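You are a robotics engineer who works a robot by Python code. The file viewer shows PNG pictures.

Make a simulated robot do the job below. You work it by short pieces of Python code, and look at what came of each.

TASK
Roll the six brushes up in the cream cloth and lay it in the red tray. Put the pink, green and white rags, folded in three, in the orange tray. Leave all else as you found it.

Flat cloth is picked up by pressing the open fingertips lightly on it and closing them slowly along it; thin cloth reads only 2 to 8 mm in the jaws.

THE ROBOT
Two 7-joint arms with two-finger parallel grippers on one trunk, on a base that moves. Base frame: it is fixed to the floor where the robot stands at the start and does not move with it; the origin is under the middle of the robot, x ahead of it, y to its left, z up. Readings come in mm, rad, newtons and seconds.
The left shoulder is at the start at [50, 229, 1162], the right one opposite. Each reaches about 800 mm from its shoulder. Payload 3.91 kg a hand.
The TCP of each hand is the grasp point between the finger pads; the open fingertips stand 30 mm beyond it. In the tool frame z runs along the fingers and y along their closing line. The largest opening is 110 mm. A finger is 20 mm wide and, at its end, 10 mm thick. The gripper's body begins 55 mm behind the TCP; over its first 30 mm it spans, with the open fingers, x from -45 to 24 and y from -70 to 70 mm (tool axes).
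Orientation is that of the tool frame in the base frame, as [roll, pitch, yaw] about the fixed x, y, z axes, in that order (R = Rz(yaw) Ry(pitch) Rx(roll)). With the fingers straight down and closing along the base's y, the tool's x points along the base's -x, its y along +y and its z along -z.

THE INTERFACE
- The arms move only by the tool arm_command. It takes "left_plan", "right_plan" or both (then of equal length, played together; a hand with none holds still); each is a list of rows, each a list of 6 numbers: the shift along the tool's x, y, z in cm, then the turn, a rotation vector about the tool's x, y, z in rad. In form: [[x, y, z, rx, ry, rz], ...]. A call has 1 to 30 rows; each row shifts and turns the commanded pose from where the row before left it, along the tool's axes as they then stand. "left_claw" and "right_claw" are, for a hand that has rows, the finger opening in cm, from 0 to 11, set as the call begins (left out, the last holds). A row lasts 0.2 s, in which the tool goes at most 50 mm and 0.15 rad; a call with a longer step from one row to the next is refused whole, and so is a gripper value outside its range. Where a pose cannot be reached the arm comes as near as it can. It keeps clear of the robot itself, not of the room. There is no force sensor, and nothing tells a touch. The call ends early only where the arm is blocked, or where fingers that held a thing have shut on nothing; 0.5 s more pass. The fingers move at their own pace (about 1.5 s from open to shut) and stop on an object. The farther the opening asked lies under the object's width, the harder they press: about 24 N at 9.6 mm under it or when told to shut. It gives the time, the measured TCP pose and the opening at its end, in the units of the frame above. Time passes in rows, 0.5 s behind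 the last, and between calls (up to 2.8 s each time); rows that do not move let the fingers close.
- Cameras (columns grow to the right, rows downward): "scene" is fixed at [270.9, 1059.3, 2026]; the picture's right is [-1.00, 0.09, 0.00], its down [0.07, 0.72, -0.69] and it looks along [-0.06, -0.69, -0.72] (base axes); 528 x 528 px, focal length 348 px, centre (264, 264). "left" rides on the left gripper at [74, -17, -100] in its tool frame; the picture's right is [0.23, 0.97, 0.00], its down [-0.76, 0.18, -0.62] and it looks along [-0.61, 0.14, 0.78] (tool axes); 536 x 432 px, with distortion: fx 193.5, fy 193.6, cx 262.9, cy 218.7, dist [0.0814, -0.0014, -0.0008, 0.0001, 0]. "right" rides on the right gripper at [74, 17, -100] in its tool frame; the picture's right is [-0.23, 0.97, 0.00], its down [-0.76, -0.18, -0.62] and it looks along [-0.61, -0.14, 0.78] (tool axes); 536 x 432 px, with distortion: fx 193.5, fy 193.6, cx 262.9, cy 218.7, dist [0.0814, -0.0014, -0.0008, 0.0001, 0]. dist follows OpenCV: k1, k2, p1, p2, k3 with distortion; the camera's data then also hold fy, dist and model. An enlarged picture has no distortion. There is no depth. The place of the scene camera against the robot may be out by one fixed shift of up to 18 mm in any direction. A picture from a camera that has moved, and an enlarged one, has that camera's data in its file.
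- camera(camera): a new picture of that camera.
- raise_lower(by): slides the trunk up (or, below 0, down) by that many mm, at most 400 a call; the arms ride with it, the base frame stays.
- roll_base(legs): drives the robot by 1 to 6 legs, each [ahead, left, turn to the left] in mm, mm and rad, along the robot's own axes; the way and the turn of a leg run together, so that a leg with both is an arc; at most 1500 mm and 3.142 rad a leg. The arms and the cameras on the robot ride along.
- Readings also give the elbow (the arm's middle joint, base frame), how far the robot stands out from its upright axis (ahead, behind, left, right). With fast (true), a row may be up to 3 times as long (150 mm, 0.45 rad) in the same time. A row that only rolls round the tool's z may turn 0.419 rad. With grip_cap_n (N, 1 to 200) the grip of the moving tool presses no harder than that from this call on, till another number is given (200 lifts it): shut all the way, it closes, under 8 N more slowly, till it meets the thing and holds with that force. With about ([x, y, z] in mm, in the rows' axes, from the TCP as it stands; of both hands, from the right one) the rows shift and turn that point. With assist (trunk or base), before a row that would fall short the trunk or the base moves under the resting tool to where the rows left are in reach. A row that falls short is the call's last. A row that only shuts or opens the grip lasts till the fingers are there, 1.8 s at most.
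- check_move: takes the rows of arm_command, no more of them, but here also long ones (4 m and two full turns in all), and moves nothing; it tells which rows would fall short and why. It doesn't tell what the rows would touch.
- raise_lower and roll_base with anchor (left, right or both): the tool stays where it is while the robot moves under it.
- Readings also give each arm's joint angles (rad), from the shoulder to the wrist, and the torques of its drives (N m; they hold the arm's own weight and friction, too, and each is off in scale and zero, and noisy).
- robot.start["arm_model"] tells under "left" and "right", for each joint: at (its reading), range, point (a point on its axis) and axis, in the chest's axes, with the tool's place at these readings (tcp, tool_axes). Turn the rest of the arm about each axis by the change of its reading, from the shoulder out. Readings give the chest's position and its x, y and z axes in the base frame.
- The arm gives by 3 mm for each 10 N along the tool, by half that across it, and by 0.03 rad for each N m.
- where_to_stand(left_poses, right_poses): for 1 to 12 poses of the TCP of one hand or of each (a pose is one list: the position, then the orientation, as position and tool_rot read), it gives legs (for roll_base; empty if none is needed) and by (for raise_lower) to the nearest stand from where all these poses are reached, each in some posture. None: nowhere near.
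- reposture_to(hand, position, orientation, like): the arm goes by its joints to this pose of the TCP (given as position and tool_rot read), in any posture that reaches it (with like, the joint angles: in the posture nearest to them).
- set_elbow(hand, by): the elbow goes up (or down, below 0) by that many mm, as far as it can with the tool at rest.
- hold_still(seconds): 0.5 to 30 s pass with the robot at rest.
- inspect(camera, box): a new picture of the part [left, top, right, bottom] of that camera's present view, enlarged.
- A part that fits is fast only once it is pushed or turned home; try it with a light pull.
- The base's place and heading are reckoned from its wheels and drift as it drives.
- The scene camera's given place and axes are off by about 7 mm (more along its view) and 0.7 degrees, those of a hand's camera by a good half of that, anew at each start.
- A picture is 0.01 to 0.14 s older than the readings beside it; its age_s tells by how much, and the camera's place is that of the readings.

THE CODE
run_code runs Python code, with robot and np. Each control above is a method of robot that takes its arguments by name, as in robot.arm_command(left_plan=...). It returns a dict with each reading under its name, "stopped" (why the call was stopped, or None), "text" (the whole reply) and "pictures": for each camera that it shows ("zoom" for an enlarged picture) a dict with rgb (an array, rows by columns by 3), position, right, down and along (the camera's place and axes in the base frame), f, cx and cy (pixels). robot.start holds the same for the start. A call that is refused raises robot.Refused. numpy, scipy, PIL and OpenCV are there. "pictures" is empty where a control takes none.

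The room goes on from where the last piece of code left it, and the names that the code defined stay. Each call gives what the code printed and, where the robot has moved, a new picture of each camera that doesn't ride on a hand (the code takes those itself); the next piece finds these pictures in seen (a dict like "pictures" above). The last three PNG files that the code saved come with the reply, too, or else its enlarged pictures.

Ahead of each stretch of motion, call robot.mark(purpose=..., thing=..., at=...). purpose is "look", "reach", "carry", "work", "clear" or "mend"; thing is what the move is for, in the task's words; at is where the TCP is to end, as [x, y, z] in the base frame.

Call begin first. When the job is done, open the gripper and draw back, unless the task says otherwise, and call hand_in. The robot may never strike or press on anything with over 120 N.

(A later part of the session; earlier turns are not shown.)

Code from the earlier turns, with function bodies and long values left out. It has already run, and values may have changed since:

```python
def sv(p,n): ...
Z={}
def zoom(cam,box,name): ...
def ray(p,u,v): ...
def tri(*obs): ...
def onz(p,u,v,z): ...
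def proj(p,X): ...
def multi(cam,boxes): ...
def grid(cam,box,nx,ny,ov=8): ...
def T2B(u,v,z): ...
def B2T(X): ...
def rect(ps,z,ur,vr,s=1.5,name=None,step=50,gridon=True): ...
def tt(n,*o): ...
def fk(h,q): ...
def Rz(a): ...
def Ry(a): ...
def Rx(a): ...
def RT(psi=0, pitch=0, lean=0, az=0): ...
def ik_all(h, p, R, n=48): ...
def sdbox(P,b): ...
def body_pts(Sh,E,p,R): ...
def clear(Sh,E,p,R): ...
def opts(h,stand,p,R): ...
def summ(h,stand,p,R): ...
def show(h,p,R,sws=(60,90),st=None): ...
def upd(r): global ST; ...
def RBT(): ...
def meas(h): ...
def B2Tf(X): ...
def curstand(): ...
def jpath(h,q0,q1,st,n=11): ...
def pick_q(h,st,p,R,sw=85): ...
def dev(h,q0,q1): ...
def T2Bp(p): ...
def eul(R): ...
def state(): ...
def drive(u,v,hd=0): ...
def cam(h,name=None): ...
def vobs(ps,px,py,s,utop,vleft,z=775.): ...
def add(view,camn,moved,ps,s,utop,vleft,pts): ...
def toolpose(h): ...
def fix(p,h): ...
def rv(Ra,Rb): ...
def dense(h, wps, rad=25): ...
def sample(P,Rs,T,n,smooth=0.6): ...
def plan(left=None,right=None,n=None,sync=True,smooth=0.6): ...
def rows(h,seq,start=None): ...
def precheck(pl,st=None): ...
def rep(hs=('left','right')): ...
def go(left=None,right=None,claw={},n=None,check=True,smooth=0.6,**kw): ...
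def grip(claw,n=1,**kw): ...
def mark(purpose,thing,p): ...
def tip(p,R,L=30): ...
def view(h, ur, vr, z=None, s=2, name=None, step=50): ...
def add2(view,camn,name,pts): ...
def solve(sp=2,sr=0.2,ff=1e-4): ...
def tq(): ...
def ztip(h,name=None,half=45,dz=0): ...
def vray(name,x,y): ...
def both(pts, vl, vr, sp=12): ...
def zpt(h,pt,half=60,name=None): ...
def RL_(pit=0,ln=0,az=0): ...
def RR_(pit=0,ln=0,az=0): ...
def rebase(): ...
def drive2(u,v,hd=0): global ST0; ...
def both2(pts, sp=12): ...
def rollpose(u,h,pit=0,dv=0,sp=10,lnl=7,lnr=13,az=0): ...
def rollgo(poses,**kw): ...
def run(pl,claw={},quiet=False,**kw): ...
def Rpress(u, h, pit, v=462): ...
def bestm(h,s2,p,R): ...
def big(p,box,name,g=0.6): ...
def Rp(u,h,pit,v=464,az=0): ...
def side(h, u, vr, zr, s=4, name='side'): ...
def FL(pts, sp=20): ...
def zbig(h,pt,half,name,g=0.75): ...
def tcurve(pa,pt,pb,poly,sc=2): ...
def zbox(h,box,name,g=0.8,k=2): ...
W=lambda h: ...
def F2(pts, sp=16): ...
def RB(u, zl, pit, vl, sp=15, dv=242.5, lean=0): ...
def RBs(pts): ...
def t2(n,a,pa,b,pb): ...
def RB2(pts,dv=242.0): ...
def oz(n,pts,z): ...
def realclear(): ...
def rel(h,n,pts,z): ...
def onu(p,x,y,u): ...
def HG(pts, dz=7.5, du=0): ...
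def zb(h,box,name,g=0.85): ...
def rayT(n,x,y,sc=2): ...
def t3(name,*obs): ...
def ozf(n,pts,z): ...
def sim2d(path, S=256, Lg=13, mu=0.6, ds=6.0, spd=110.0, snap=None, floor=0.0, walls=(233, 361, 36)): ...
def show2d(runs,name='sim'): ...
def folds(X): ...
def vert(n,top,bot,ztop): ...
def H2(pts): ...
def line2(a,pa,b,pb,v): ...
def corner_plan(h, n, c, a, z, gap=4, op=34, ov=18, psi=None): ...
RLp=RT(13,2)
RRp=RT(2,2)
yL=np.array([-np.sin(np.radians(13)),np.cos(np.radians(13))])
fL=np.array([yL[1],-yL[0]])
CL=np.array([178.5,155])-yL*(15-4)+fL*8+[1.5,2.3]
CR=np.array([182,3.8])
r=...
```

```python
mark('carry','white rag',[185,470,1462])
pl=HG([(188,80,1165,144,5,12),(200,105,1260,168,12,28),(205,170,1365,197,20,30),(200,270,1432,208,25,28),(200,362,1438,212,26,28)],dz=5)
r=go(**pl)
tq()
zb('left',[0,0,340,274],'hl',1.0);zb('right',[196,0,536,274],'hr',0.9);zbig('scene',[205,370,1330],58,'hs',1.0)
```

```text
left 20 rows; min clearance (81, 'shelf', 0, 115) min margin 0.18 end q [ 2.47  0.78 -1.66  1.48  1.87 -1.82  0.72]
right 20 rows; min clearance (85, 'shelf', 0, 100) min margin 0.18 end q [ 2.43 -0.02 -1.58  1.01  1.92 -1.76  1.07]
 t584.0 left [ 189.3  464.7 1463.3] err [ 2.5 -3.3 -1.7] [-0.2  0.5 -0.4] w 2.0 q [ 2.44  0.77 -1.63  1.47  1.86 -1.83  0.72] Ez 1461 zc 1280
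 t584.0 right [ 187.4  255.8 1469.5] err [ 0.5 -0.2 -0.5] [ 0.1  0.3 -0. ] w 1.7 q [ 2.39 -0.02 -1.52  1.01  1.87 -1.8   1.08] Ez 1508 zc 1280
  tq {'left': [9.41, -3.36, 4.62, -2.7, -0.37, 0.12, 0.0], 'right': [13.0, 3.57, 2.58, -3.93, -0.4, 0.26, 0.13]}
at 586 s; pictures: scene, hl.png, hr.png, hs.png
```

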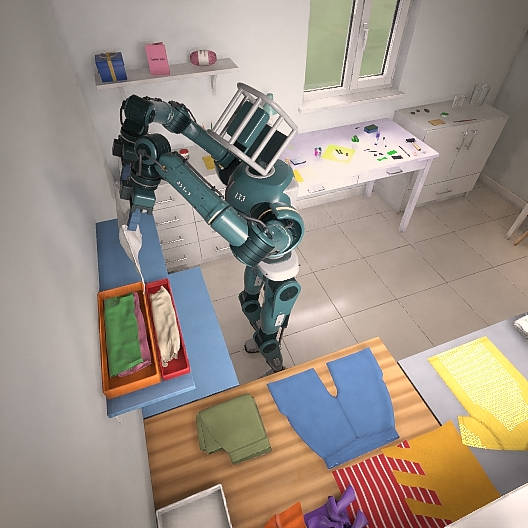

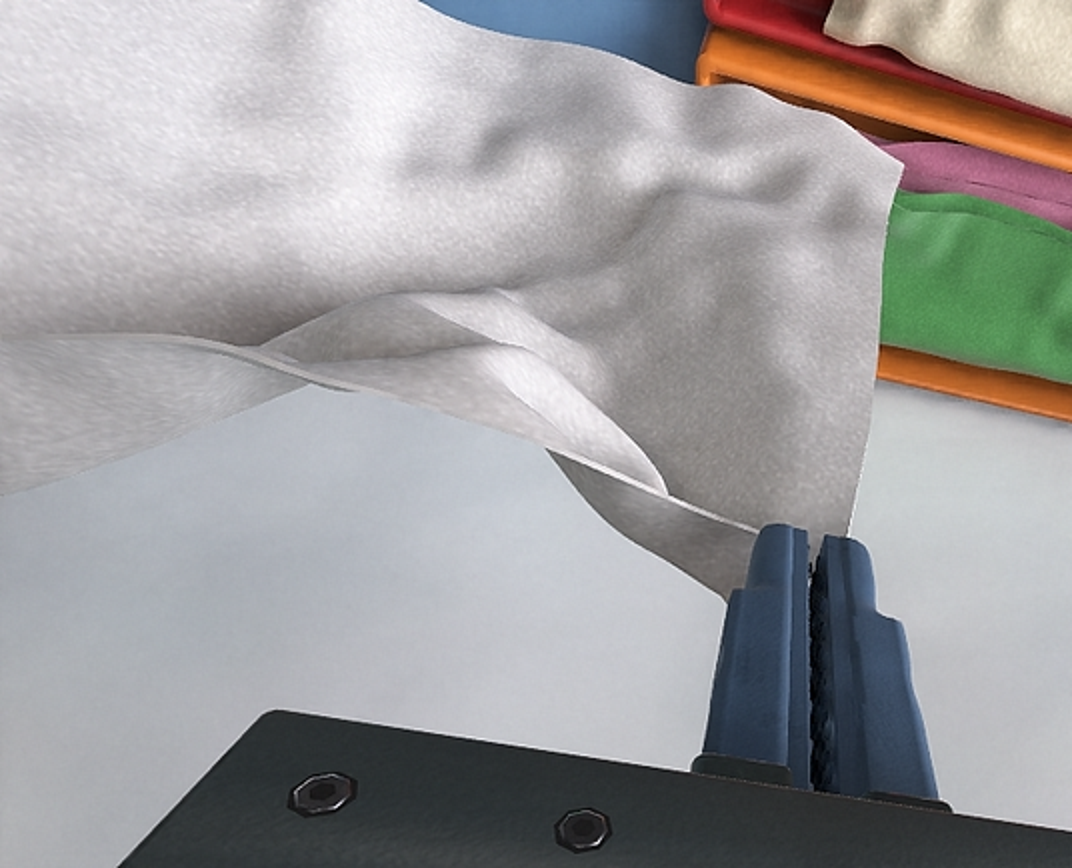

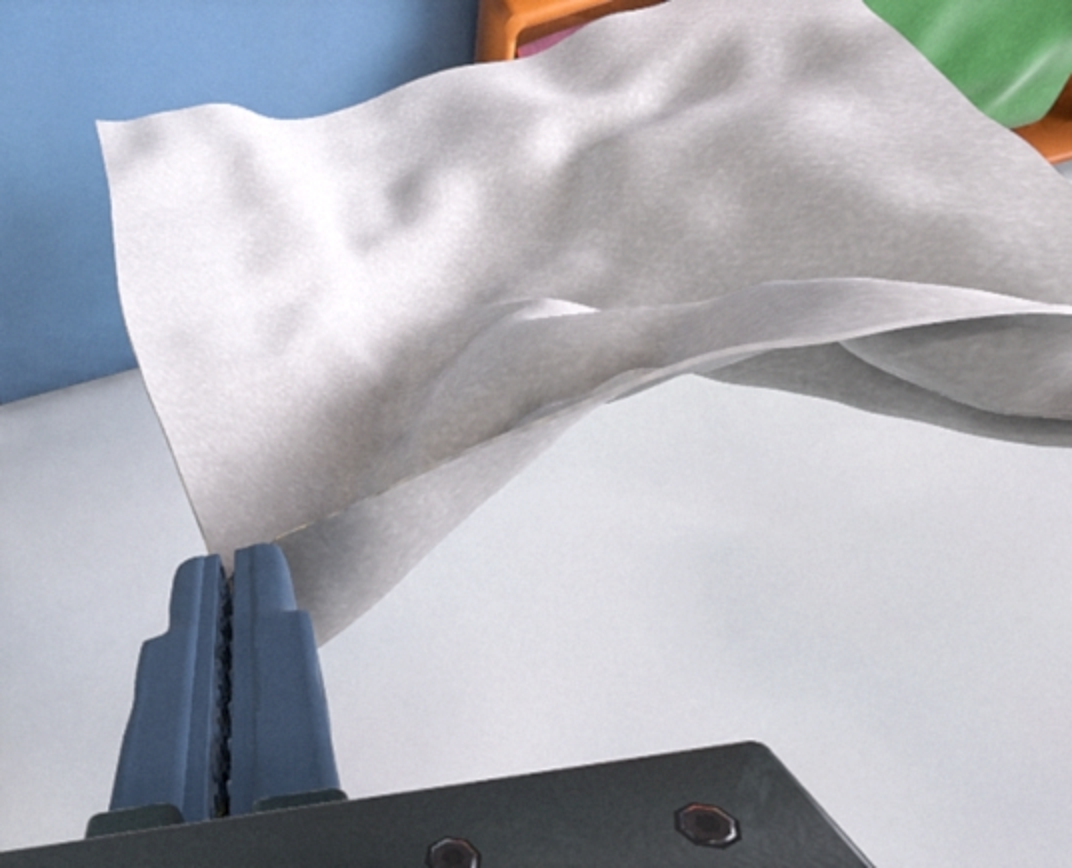

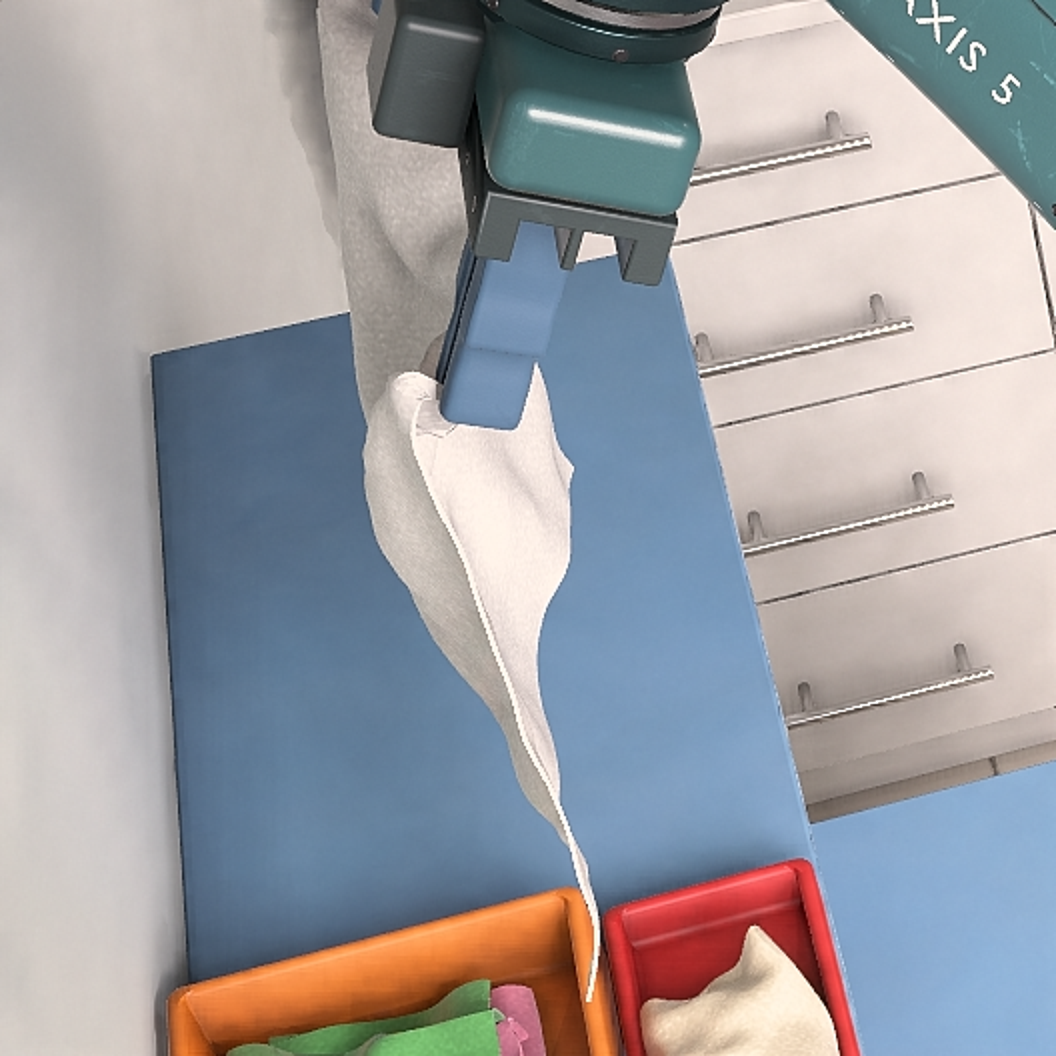

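```python
t3('BL',('hl','l',904,164),('hs','s',589,1001))
mark('carry','white rag',[265,672,1455])
drive2(-258,406,0)
r=go(**HG([(278,559,1432,228,30,16)],dz=7))
tq()
zb('left',[0,0,400,322],'hl',1.0);zb('right',[136,0,536,322],'hr',0.9);zbig('scene',[290,570,1290],75,'hs',1.0)
```

```text
BL [ 227.5  488.5 1212.7] [2.4, 2.4]
stand [-258.2  407.3   -0.3 1280.2] None
 t588.4 left [ 196.2  657.1 1463.3] err [ 2.3 -3.9 -1.7] [ 0.1  0.4 -0.4] w 2.0 q [ 2.44  0.77 -1.63  1.47  1.86 -1.83  0.72] Ez 1461 zc 1280
 t588.4 right [ 193.3  448.  1469.5] err [ 0.7 -1.  -0.5] [0.2 0.3 0. ] w 1.7 q [ 2.39 -0.02 -1.52  1.01  1.87 -1.8   1.08] Ez 1507 zc 1280
left 5 rows; min clearance (98, 'wall', 4, 90) min margin 0.21 end q [ 2.37  0.71 -1.66  1.3   1.74 -1.71  0.6 ]
right 5 rows; min clearance (98, 'wall', 4, 115) min margin 0.22 end q [ 2.33 -0.1  -1.6   0.78  1.77 -1.7   0.89]
 t590.2 left [ 266.   668.9 1456. ] err [ 3.  -4.1 -2. ] [ 0.2  0.5 -0.6] w 2.0 q [ 2.34  0.7  -1.64  1.29  1.73 -1.72  0.59] Ez 1454 zc 1280
 t590.2 right [ 263.8  444.  1463.3] err [ 0.8 -1.  -1.7] [ 0.3  0.4 -0.1] w 1.7 q [ 2.31 -0.09 -1.57  0.79  1.75 -1.71  0.89] Ez 1488 zc 1280
  tq {'left': [10.99, -2.22, 5.14, -2.27, -0.35, 0.3, -0.03], 'right': [16.4, 3.75, 2.21, -3.36, -0.4, 0.4, 0.15]}
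at 592 s; pictures: scene, hl.png, hr.png, hs.png
```

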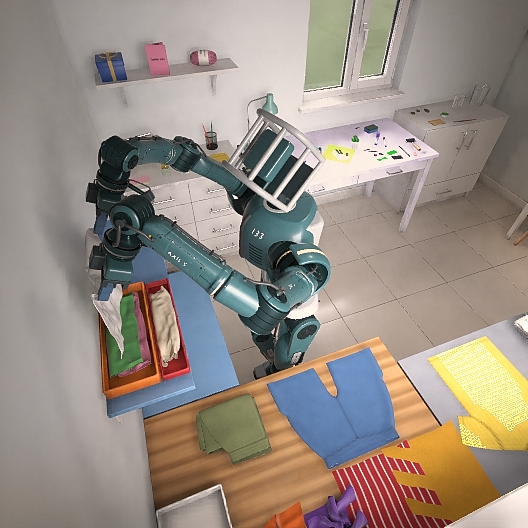

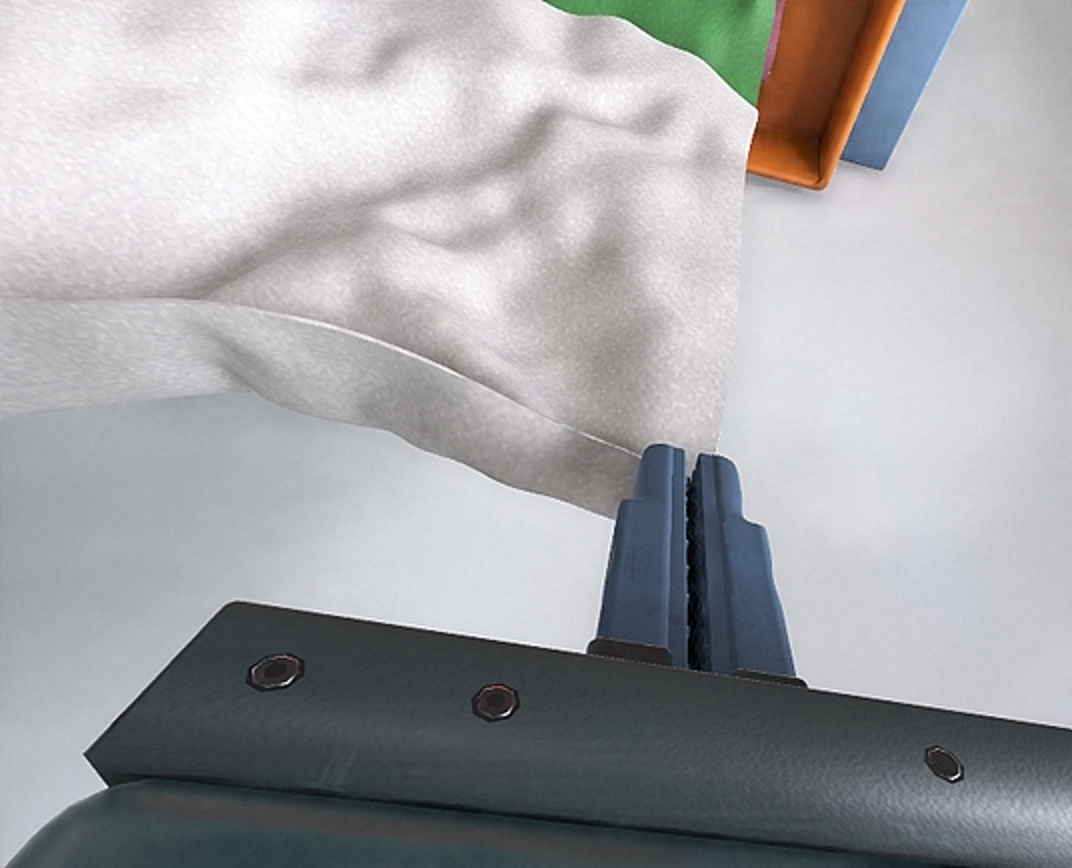

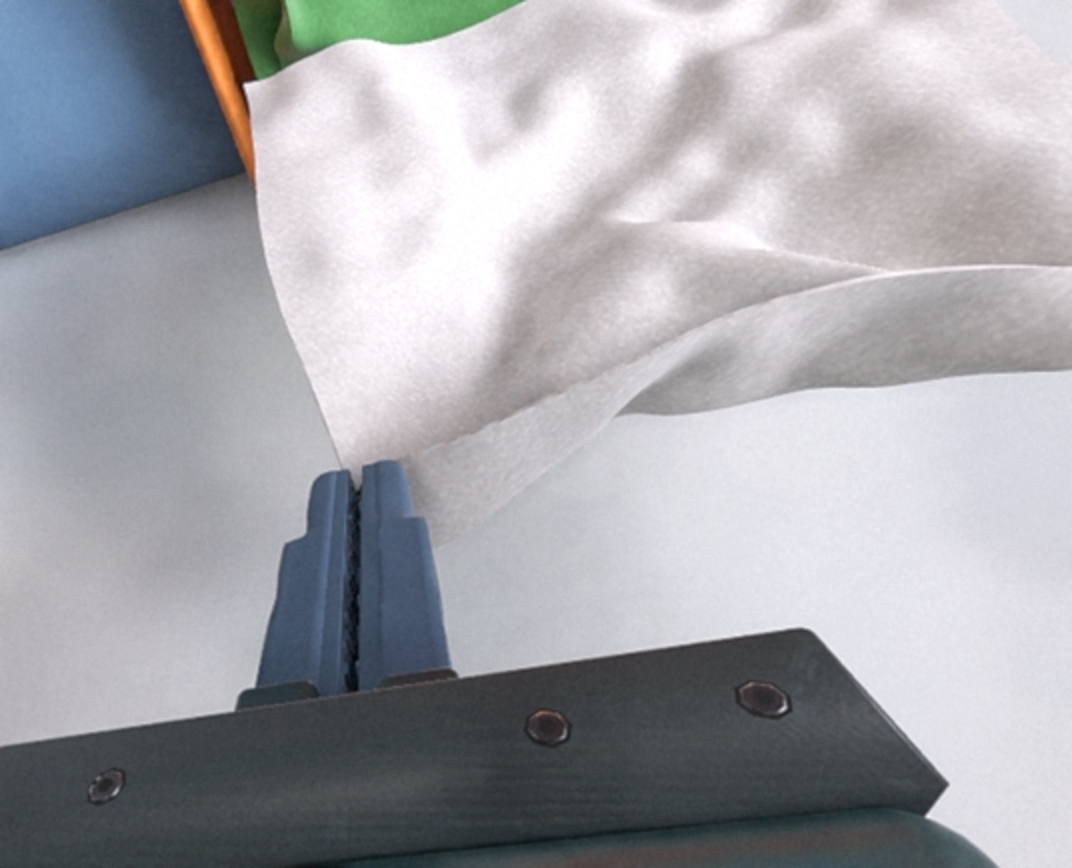

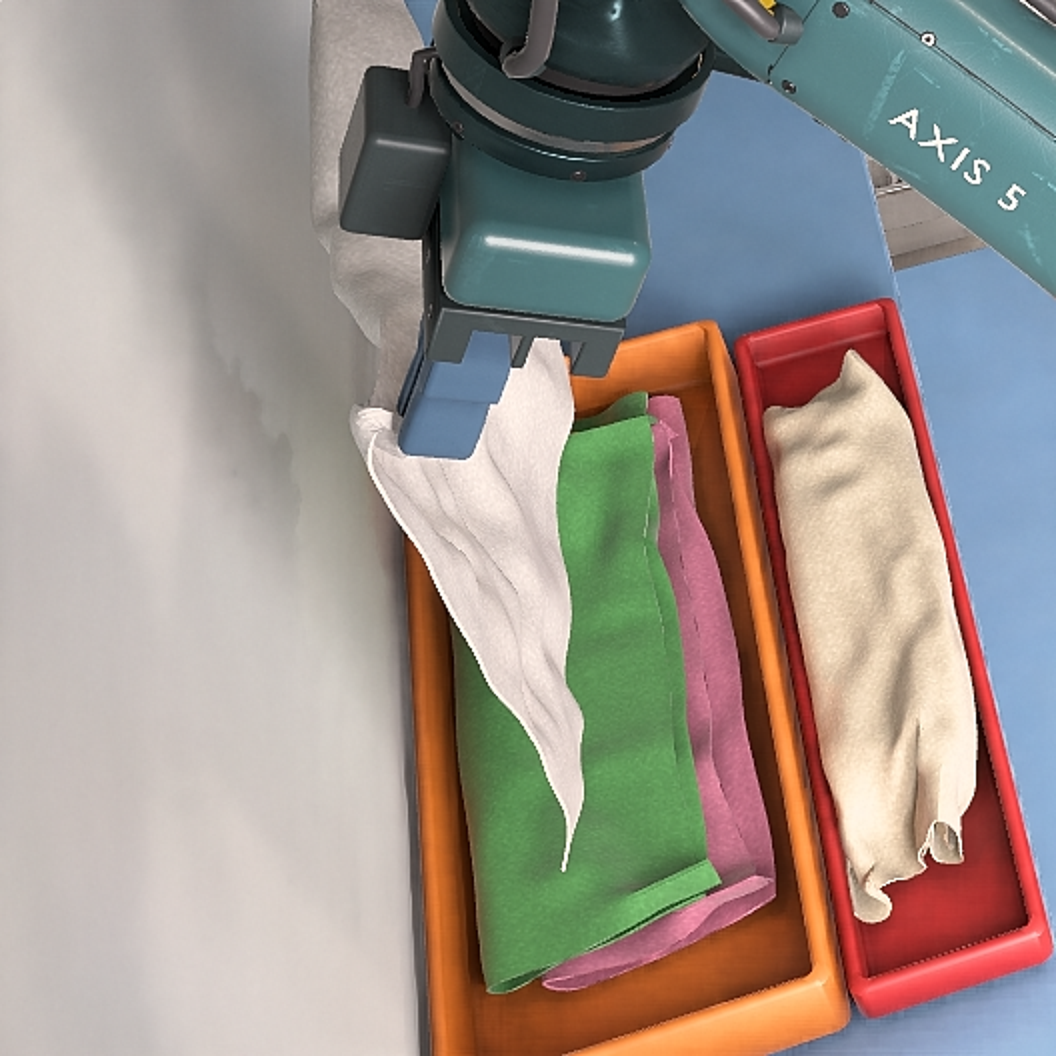

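```python
ozf('hl',[(818,183)],1170)
t3('BL',('hl','l',758,111),('hs','s',563,872))
ozf('hs',[(563,872),(584,790),(583,720),(567,680),(570,600),(556,490),(574,410),(562,345)],1217)
ozf('hr',[(244,84),(360,39),(400,44),(525,0)],1215)
t3('green tent',('hs','s',707,860),('tl3','l',686,383))
ozf('hs',[(487,990),(460,760),(453,650),(720,882),(690,760),(665,570),(655,420)],1177)
```

```text
hl (818, 183) [ 360.2  735.8 1170. ]
BL [ 306.5  686.7 1215.1] [3.1, 3.1]
hs (563, 872) [ 306.7  668.6 1217. ]
hs (584, 790) [ 296.9  636.8 1217. ]
hs (583, 720) [ 294.8  605.9 1217. ]
hs (567, 680) [ 299.2  585.5 1217. ]
hs (570, 600) [ 295.2  547.9 1217. ]
hs (556, 490) [ 296.5  490.3 1217. ]
hs (574, 410) [ 286.3  449.5 1217. ]
hs (562, 345) [ 288.3  410.7 1217. ]
hr (244, 84) [ 289.  412. 1215.]
hr (360, 39) [ 286.6  465.3 1215. ]
hr (400, 44) [ 292.6  481.7 1215. ]
hr (525, 0) [ 291.4  534.5 1215. ]
green tent [ 263.7  669.5 1166.3] [0.6, 0.6]
hs (487, 990) [ 346.   681.8 1177. ]
hs (460, 760) [ 350.6  578.6 1177. ]
hs (453, 650) [ 350.9  524.5 1177. ]
hs (720, 882) [ 260.8  666.9 1177. ]
hs (690, 760) [ 265.8  609.5 1177. ]
hs (665, 570) [ 265.8  513.7 1177. ]
hs (655, 420) [ 261.7  430.4 1177. ]
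at 592 s; pictures: none, as the robot has not moved
```

```python
mark('work','white rag',[195,673,1350])
VC=560
r=go(**H2([(318,1408,322,1408,233,32,13),(329,1384,336,1384,234,33,8),(290,1372,293,1372,234,30,9),(250,1351,250,1351,234,26,10),(210,1321,210,1321,234,23,10)]),smooth=0.4)
tq()
Z['tl3']=zbig('left',[305,660,1165],85,'tl3',1.0)
Z['tr3']=zbig('right',[305,460,1172],85,'tr3',0.9)
zbig('scene',[305,560,1190],65,'hs',1.0)
```

```text
left 22 rows; min clearance (52, 'wall', 6, 90) min margin 0.32 end q [ 2.31  0.98 -1.7   1.79  1.78 -1.67  0.82]
right 22 rows; min clearance (45, 'wall', 6, 115) min margin 0.27 end q [ 2.25  0.11 -1.61  1.39  1.84 -1.61  1.27]
 t597.2 left [ 199.8  674.2 1346.5] err [ 1.5 -2.8 -2.1] [-0.   0.3 -0.3] w 2.0 q [ 2.28  0.97 -1.68  1.78  1.78 -1.68  0.82] Ez 1404 zc 1280
 t597.2 right [ 198.3  442.2 1355.9] err [ 0.  -0.8 -0.2] [ 0.3  0.2 -0.1] w 1.7 q [ 2.24  0.12 -1.6   1.4   1.83 -1.62  1.28] Ez 1471 zc 1280
  tq {'left': [8.72, -3.75, 5.88, -3.11, -0.24, -0.03, -0.11], 'right': [14.27, 2.34, 3.41, -4.45, -0.3, 0.01, 0.07]}
at 598 s; pictures: scene, tl3.png, tr3.png, hs.png
```

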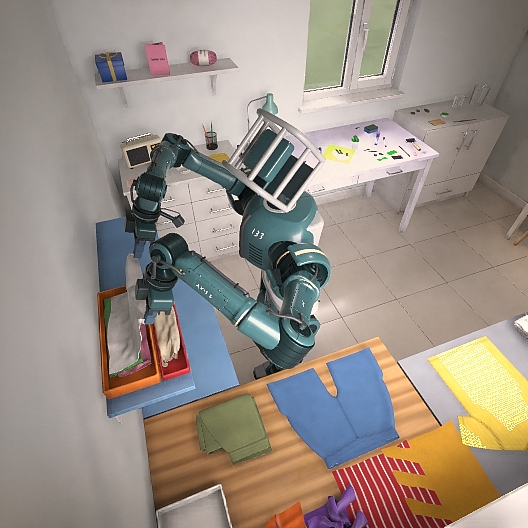

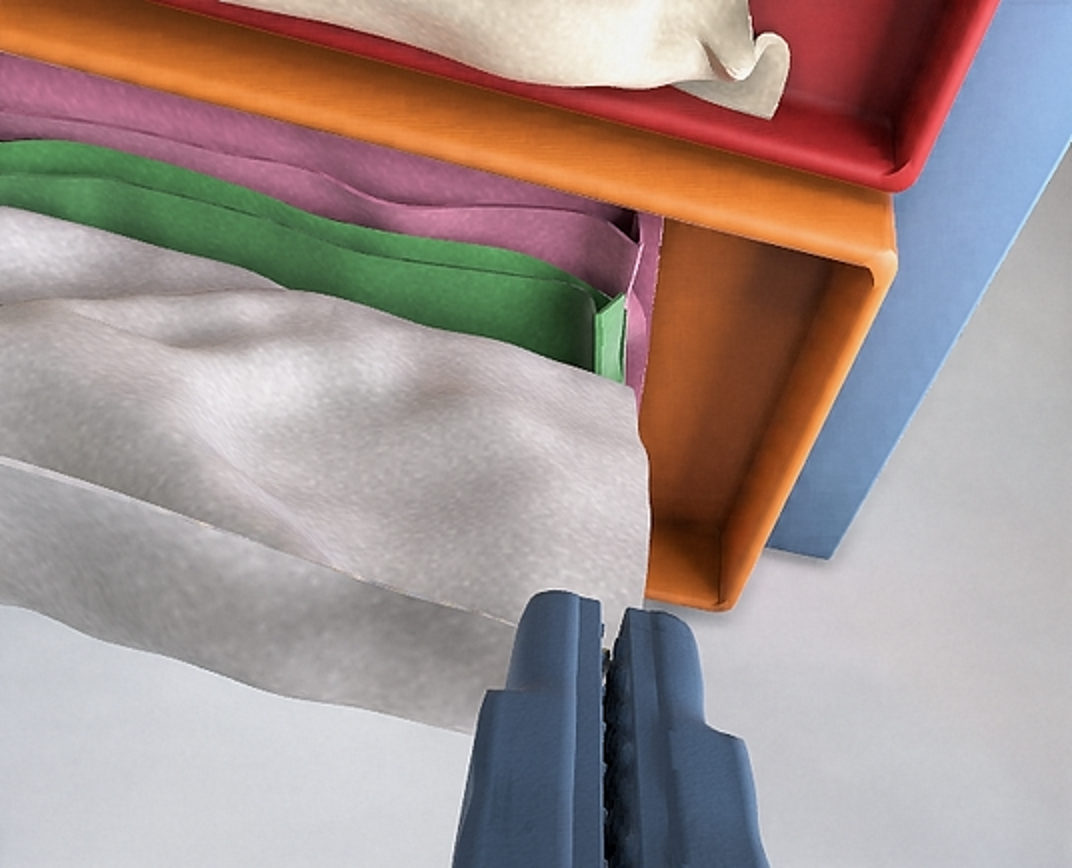

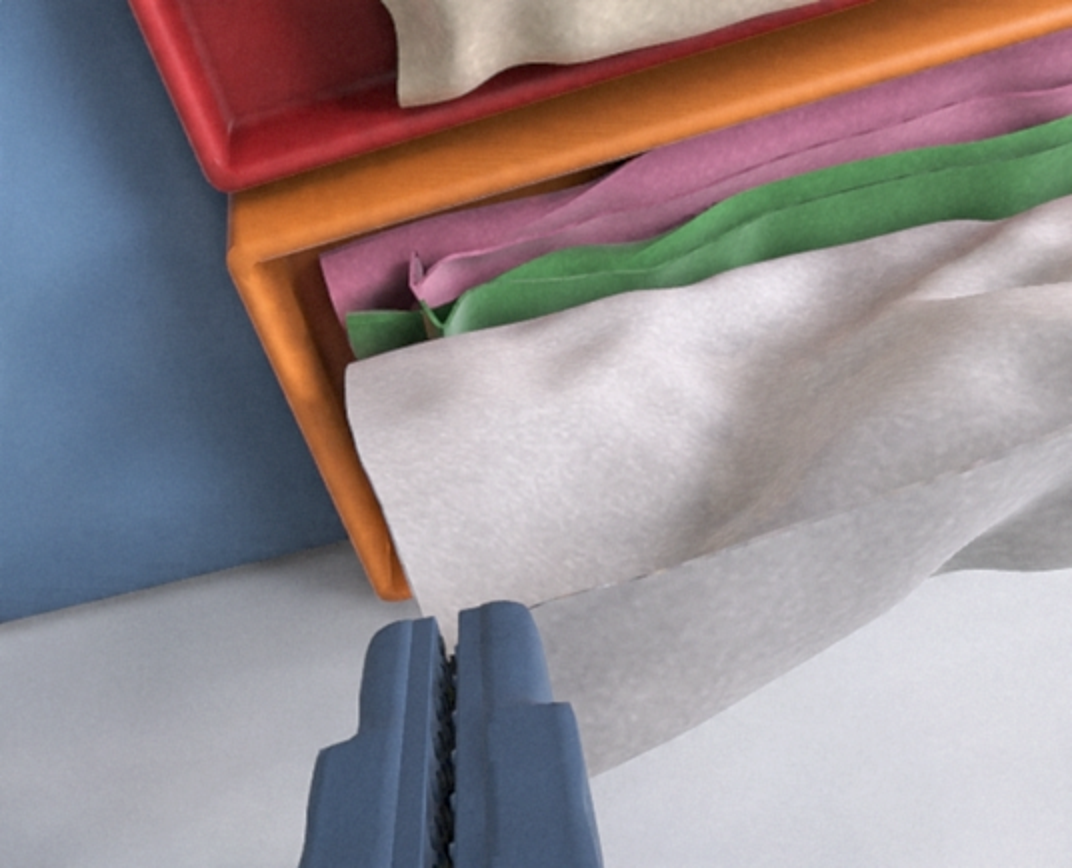

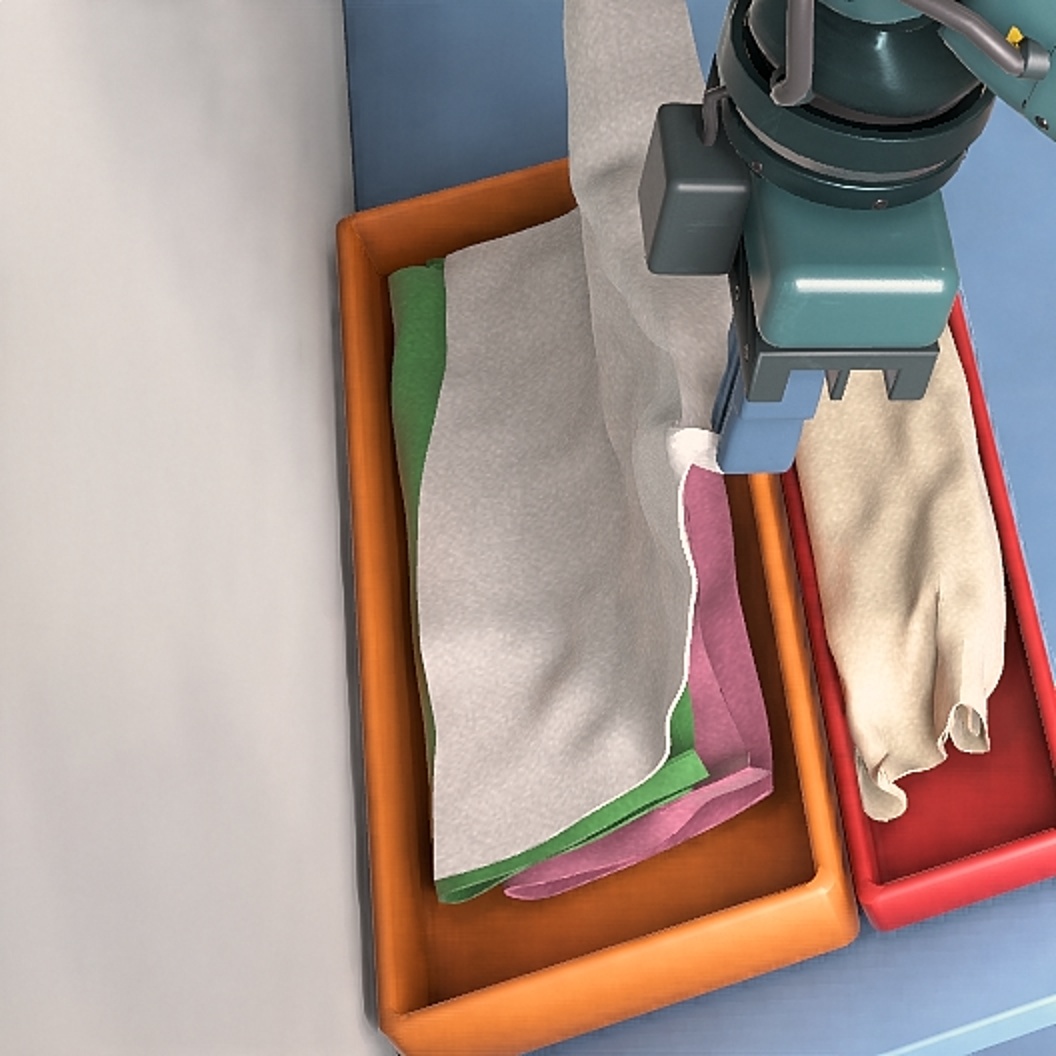

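```python
ozf('hs',[(434,878),(420,620),(425,470),(444,255)],1172)
r=go(**H2([(204,1296,204,1296,234,22,9),(251,1291,251,1291,234,23,11)]),smooth=0.4)
Z['tl3']=zbig('left',[285,660,1165],85,'tl3',1.0)
Z['tr3']=zbig('right',[285,460,1172],85,'tr3',0.9)
zbig('scene',[300,560,1190],65,'hs',1.0)
```

```text
hs (434, 878) [ 348.8  670.8 1172. ]
hs (420, 620) [ 348.2  570.9 1172. ]
hs (425, 470) [ 343.4  507.5 1172. ]
hs (444, 255) [ 331.5  408.1 1172. ]
left 8 rows; min clearance (113, 'wall', 7, 90) min margin 0.34 end q [ 2.16  0.93 -1.67  1.71  1.69 -1.61  0.78]
right 8 rows; min clearance (113, 'wall', 7, 115) min margin 0.41 end q [ 2.19  0.09 -1.69  1.31  1.8  -1.53  1.2 ]
 t599.8 left [ 241.   673.2 1316.2] err [ 1.7 -3.8 -2.4] [ 0.1  0.5 -0.5] w 2.0 q [ 2.2   0.92 -1.73  1.7   1.72 -1.58  0.77] Ez 1397 zc 1280
 t599.8 right [ 239.1  442.7 1325.8] err [-0.2 -0.3 -0.3] [0.3 0.3 0.1] w 1.7 q [ 2.15  0.09 -1.63  1.31  1.76 -1.57  1.21] Ez 1448 zc 1280
at 600 s; pictures: scene, tl3.png, tr3.png, hs.png
```

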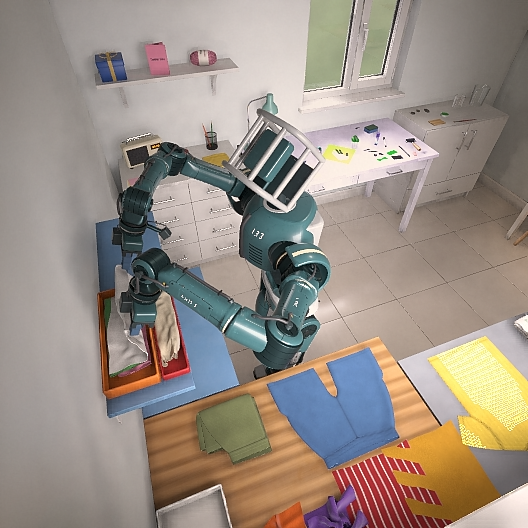

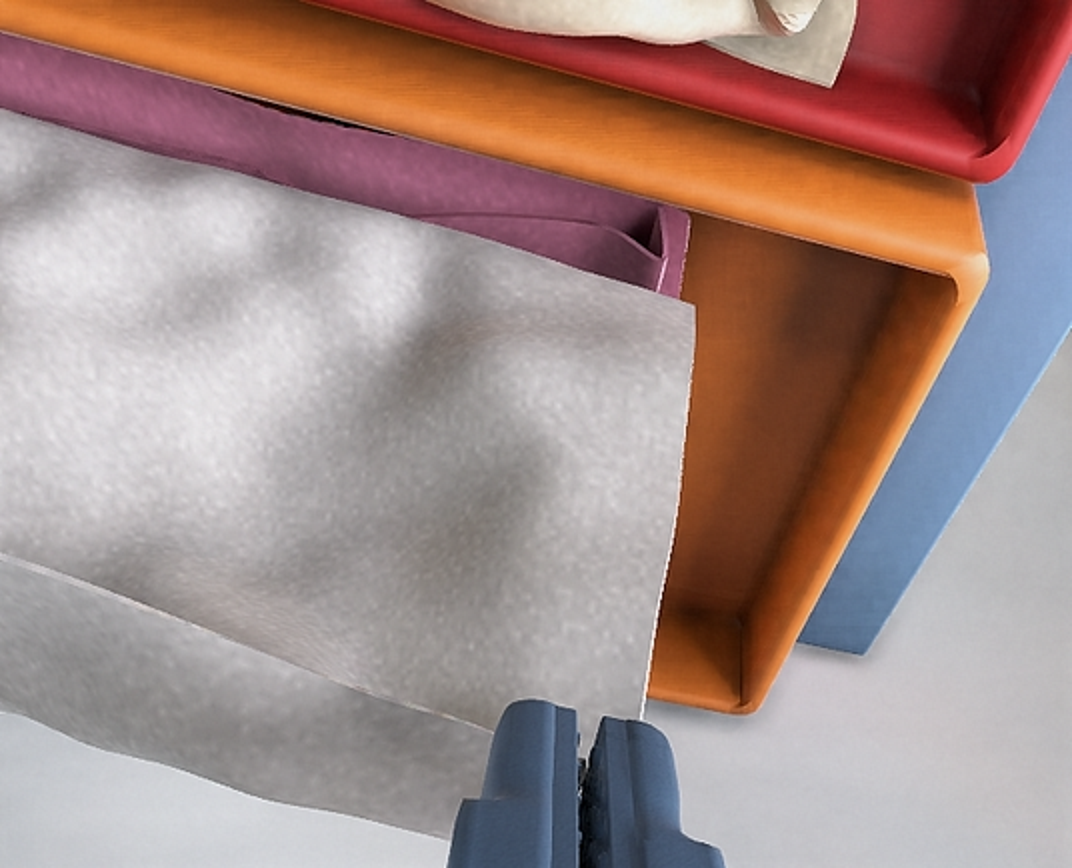

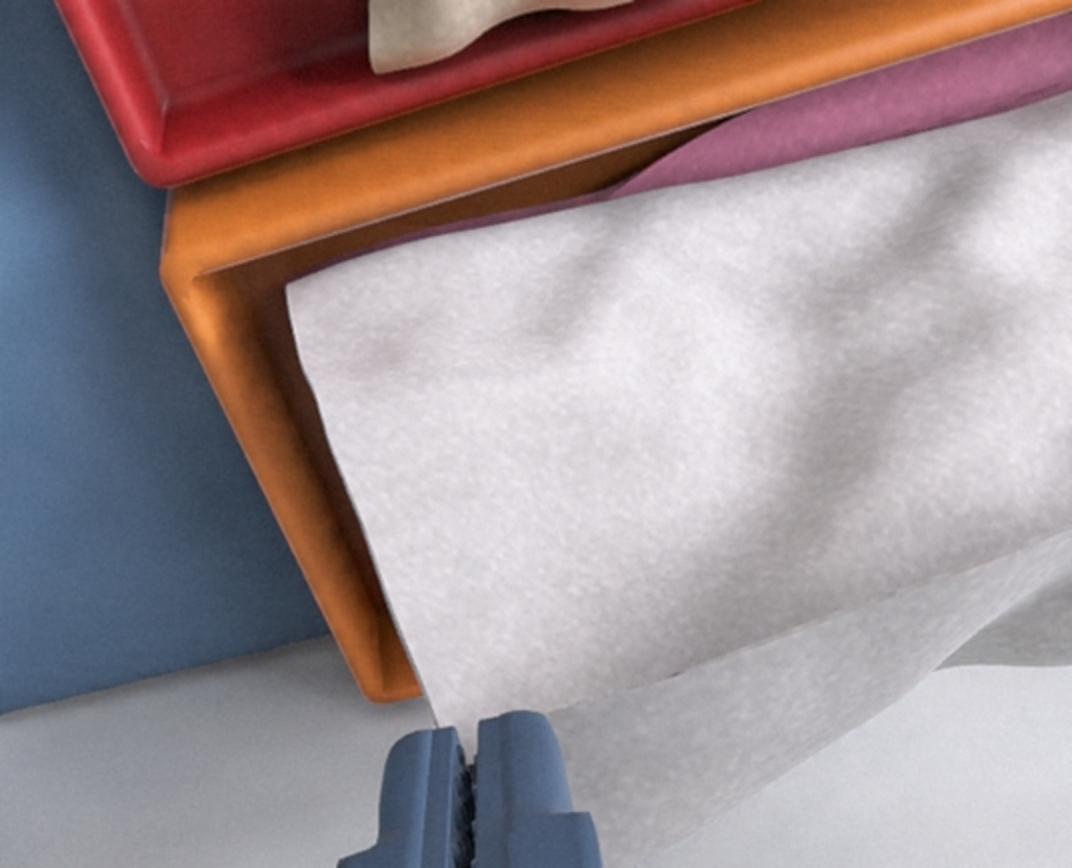

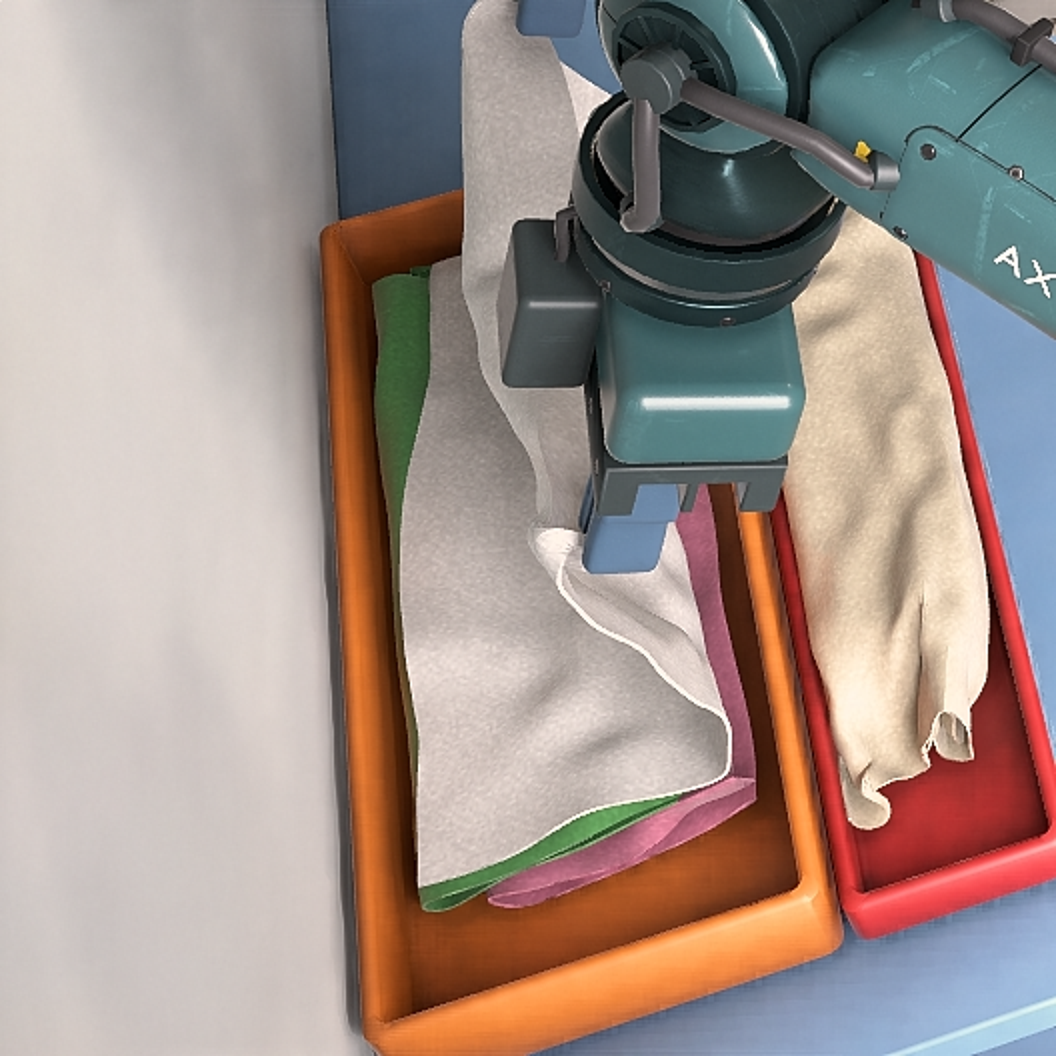

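```python
print(state())
print(VC)
zbig('scene',[300,560,1200],70,'hs',1.0)
```

```text
t 599.8 stand [-258.   407.5   -0.3 1280. ] stopped None
  left [ 241.   673.2 1316.2] z [ 0.38 -0.   -0.92] y [0.01 1.   0.  ] w 2.0 q [ 2.2   0.92 -1.73  1.7   1.72 -1.58  0.77] E [ -40.  870. 1397.]
  right [ 239.1  442.7 1325.8] z [ 0.39  0.01 -0.92] y [-0.    1.    0.01] w 1.7 q [ 2.15  0.09 -1.63  1.31  1.76 -1.57  1.21] E [  52.  168. 1448.]
None
560
at 600 s; pictures: hs.png
```

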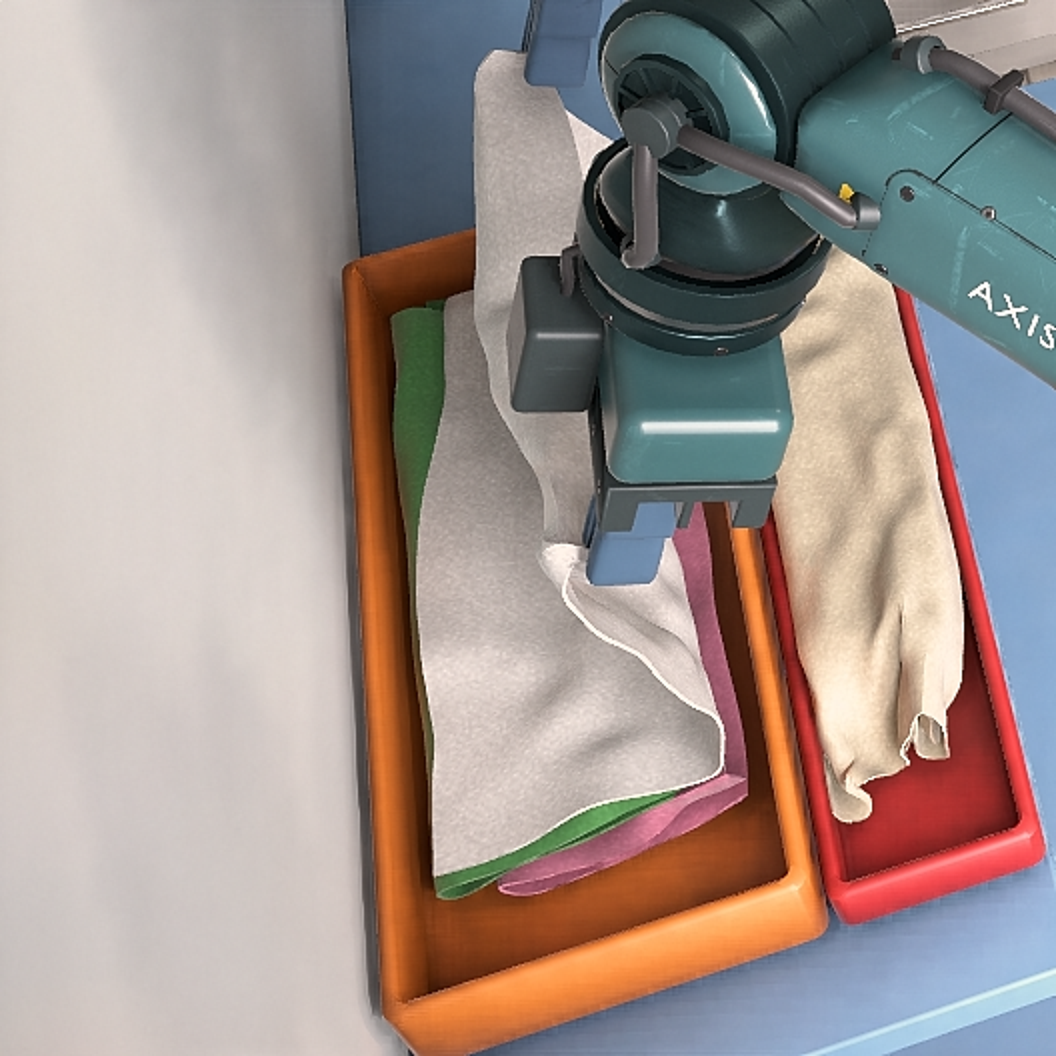

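```python
mark('work','white rag',[338,560,1224])
r=go(**H2([(296,1274,296,1274,234,25,12),(338,1224,338,1224,234,27,11)]),smooth=0.5)
print(r['stopped']);print(state())
zbig('scene',[300,560,1190],70,'hs',1.0)
cam('left','hl');cam('right','hr')
```

```text
left 10 rows; min clearance (32, 'wall', 9, 95) min margin 0.48 end q [ 1.99  0.83 -1.74  1.53  1.54 -1.36  0.7 ]
right 10 rows; min clearance (32, 'wall', 9, 110) min margin 0.42 end q [ 1.99  0.02 -1.73  1.11  1.6  -1.4   1.08]
 t602.7 left [ 325.5  673.  1248.3] err [ 1.2 -4.  -2.4] [ 0.   0.7 -0.2] w 2.0 q [ 2.02  0.81 -1.79  1.51  1.57 -1.34  0.7 ] Ez 1374 zc 1280
 t602.7 right [ 324.1  442.8 1257.1] err [-0.3 -0.2 -1.1] [0.3 0.4 0.1] w 1.7 q [ 1.99  0.02 -1.74  1.11  1.61 -1.39  1.08] Ez 1402 zc 1280
None
t 602.7 stand [-257.9  407.5   -0.3 1280.1] stopped None
  left [ 325.5  673.  1248.3] z [ 0.44 -0.   -0.9 ] y [0. 1. 0.] w 2.0 q [ 2.02  0.81 -1.79  1.51  1.57 -1.34  0.7 ] E [   0.  848. 1374.]
  right [ 324.1  442.8 1257.1] z [ 0.45  0.01 -0.89] y [-0.    1.    0.01] w 1.7 q [ 1.99  0.02 -1.74  1.11  1.61 -1.39  1.08] E [  76.  190. 1402.]
None
at 603 s; pictures: scene, hs.png, hl.png, hr.png
```

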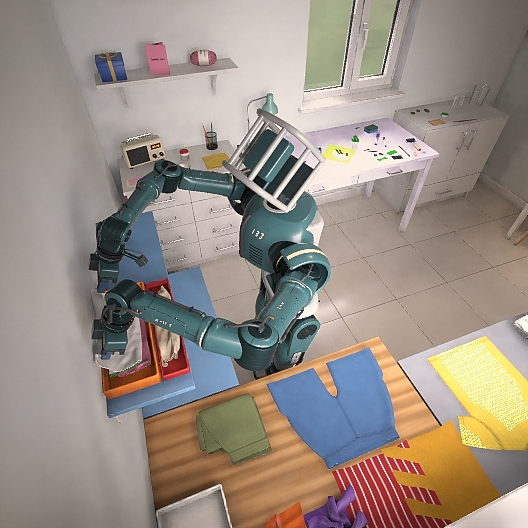

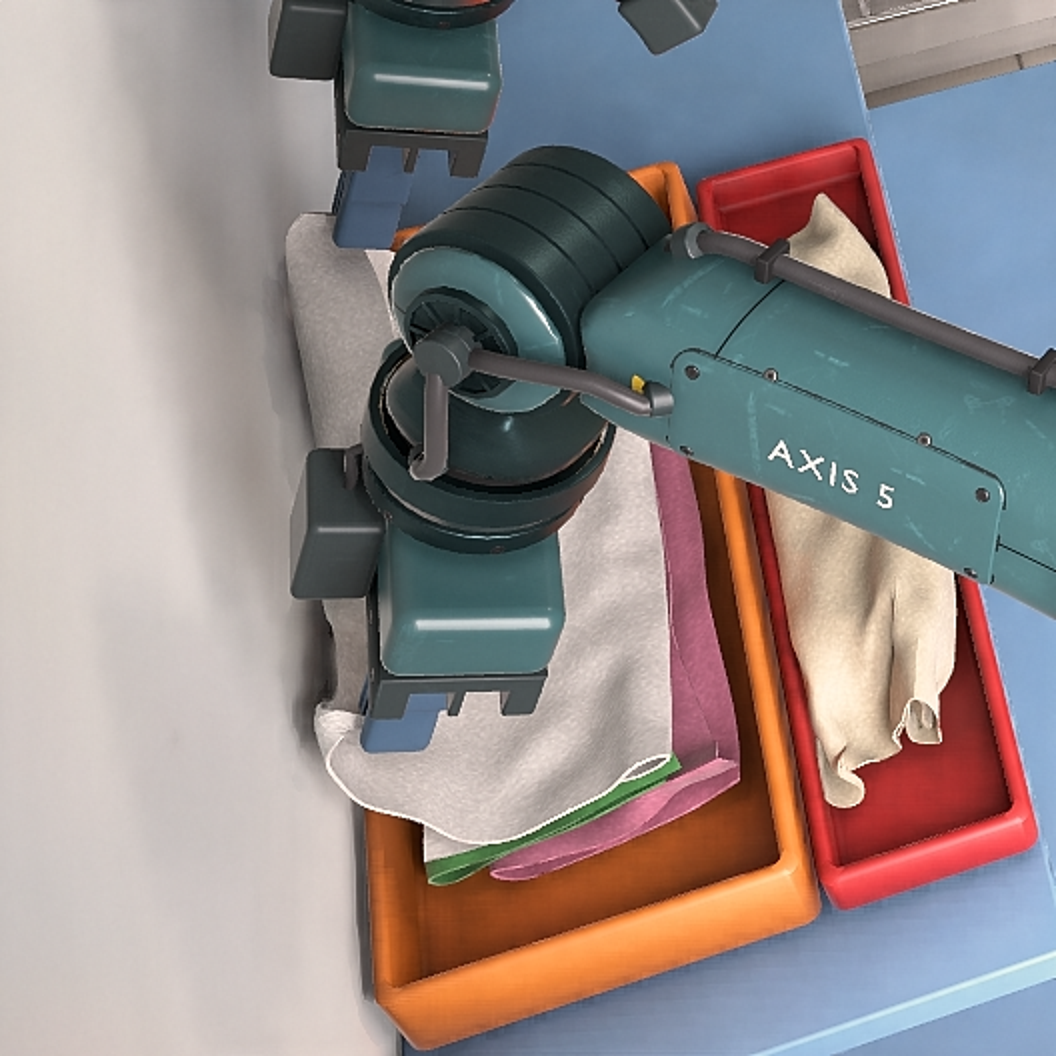

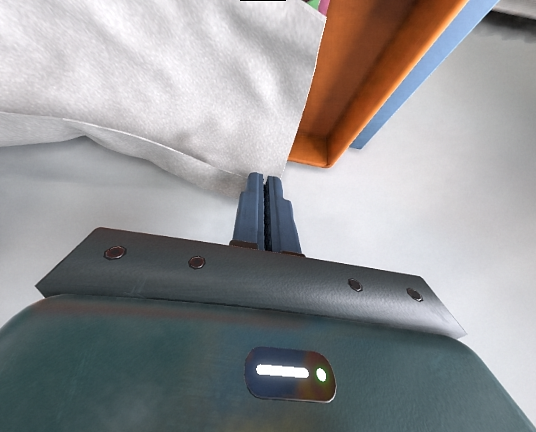

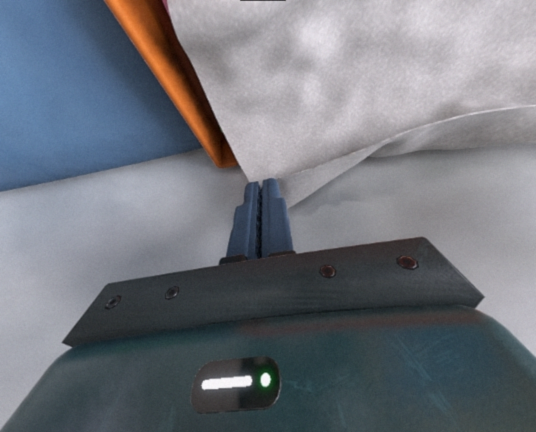

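```python
ozf('hs',[(675,760),(668,600),(650,440),(425,860),(680,768),(738,775)],1170)
ozf('hs',[(495,843),(340,790),(320,715),(300,215)],1220)
zbig('scene',[300,680,1170],25,'hs2',1.0)
```

```text
hs (675, 760) [ 263.8  660.2 1170. ]
hs (668, 600) [ 258.7  592.7 1170. ]
hs (650, 440) [ 257.2  516.9 1170. ]
hs (425, 860) [ 349.5  669.3 1170. ]
hs (680, 768) [ 262.5  664.  1170. ]
hs (738, 775) [ 243.5  673.8 1170. ]
hs (495, 843) [ 313.9  702.  1220. ]
hs (340, 790) [ 360.9  664.9 1220. ]
hs (320, 715) [ 366.4  633.5 1220. ]
hs (300, 215) [ 367.7  399.1 1220. ]
at 603 s; pictures: hs2.png
```

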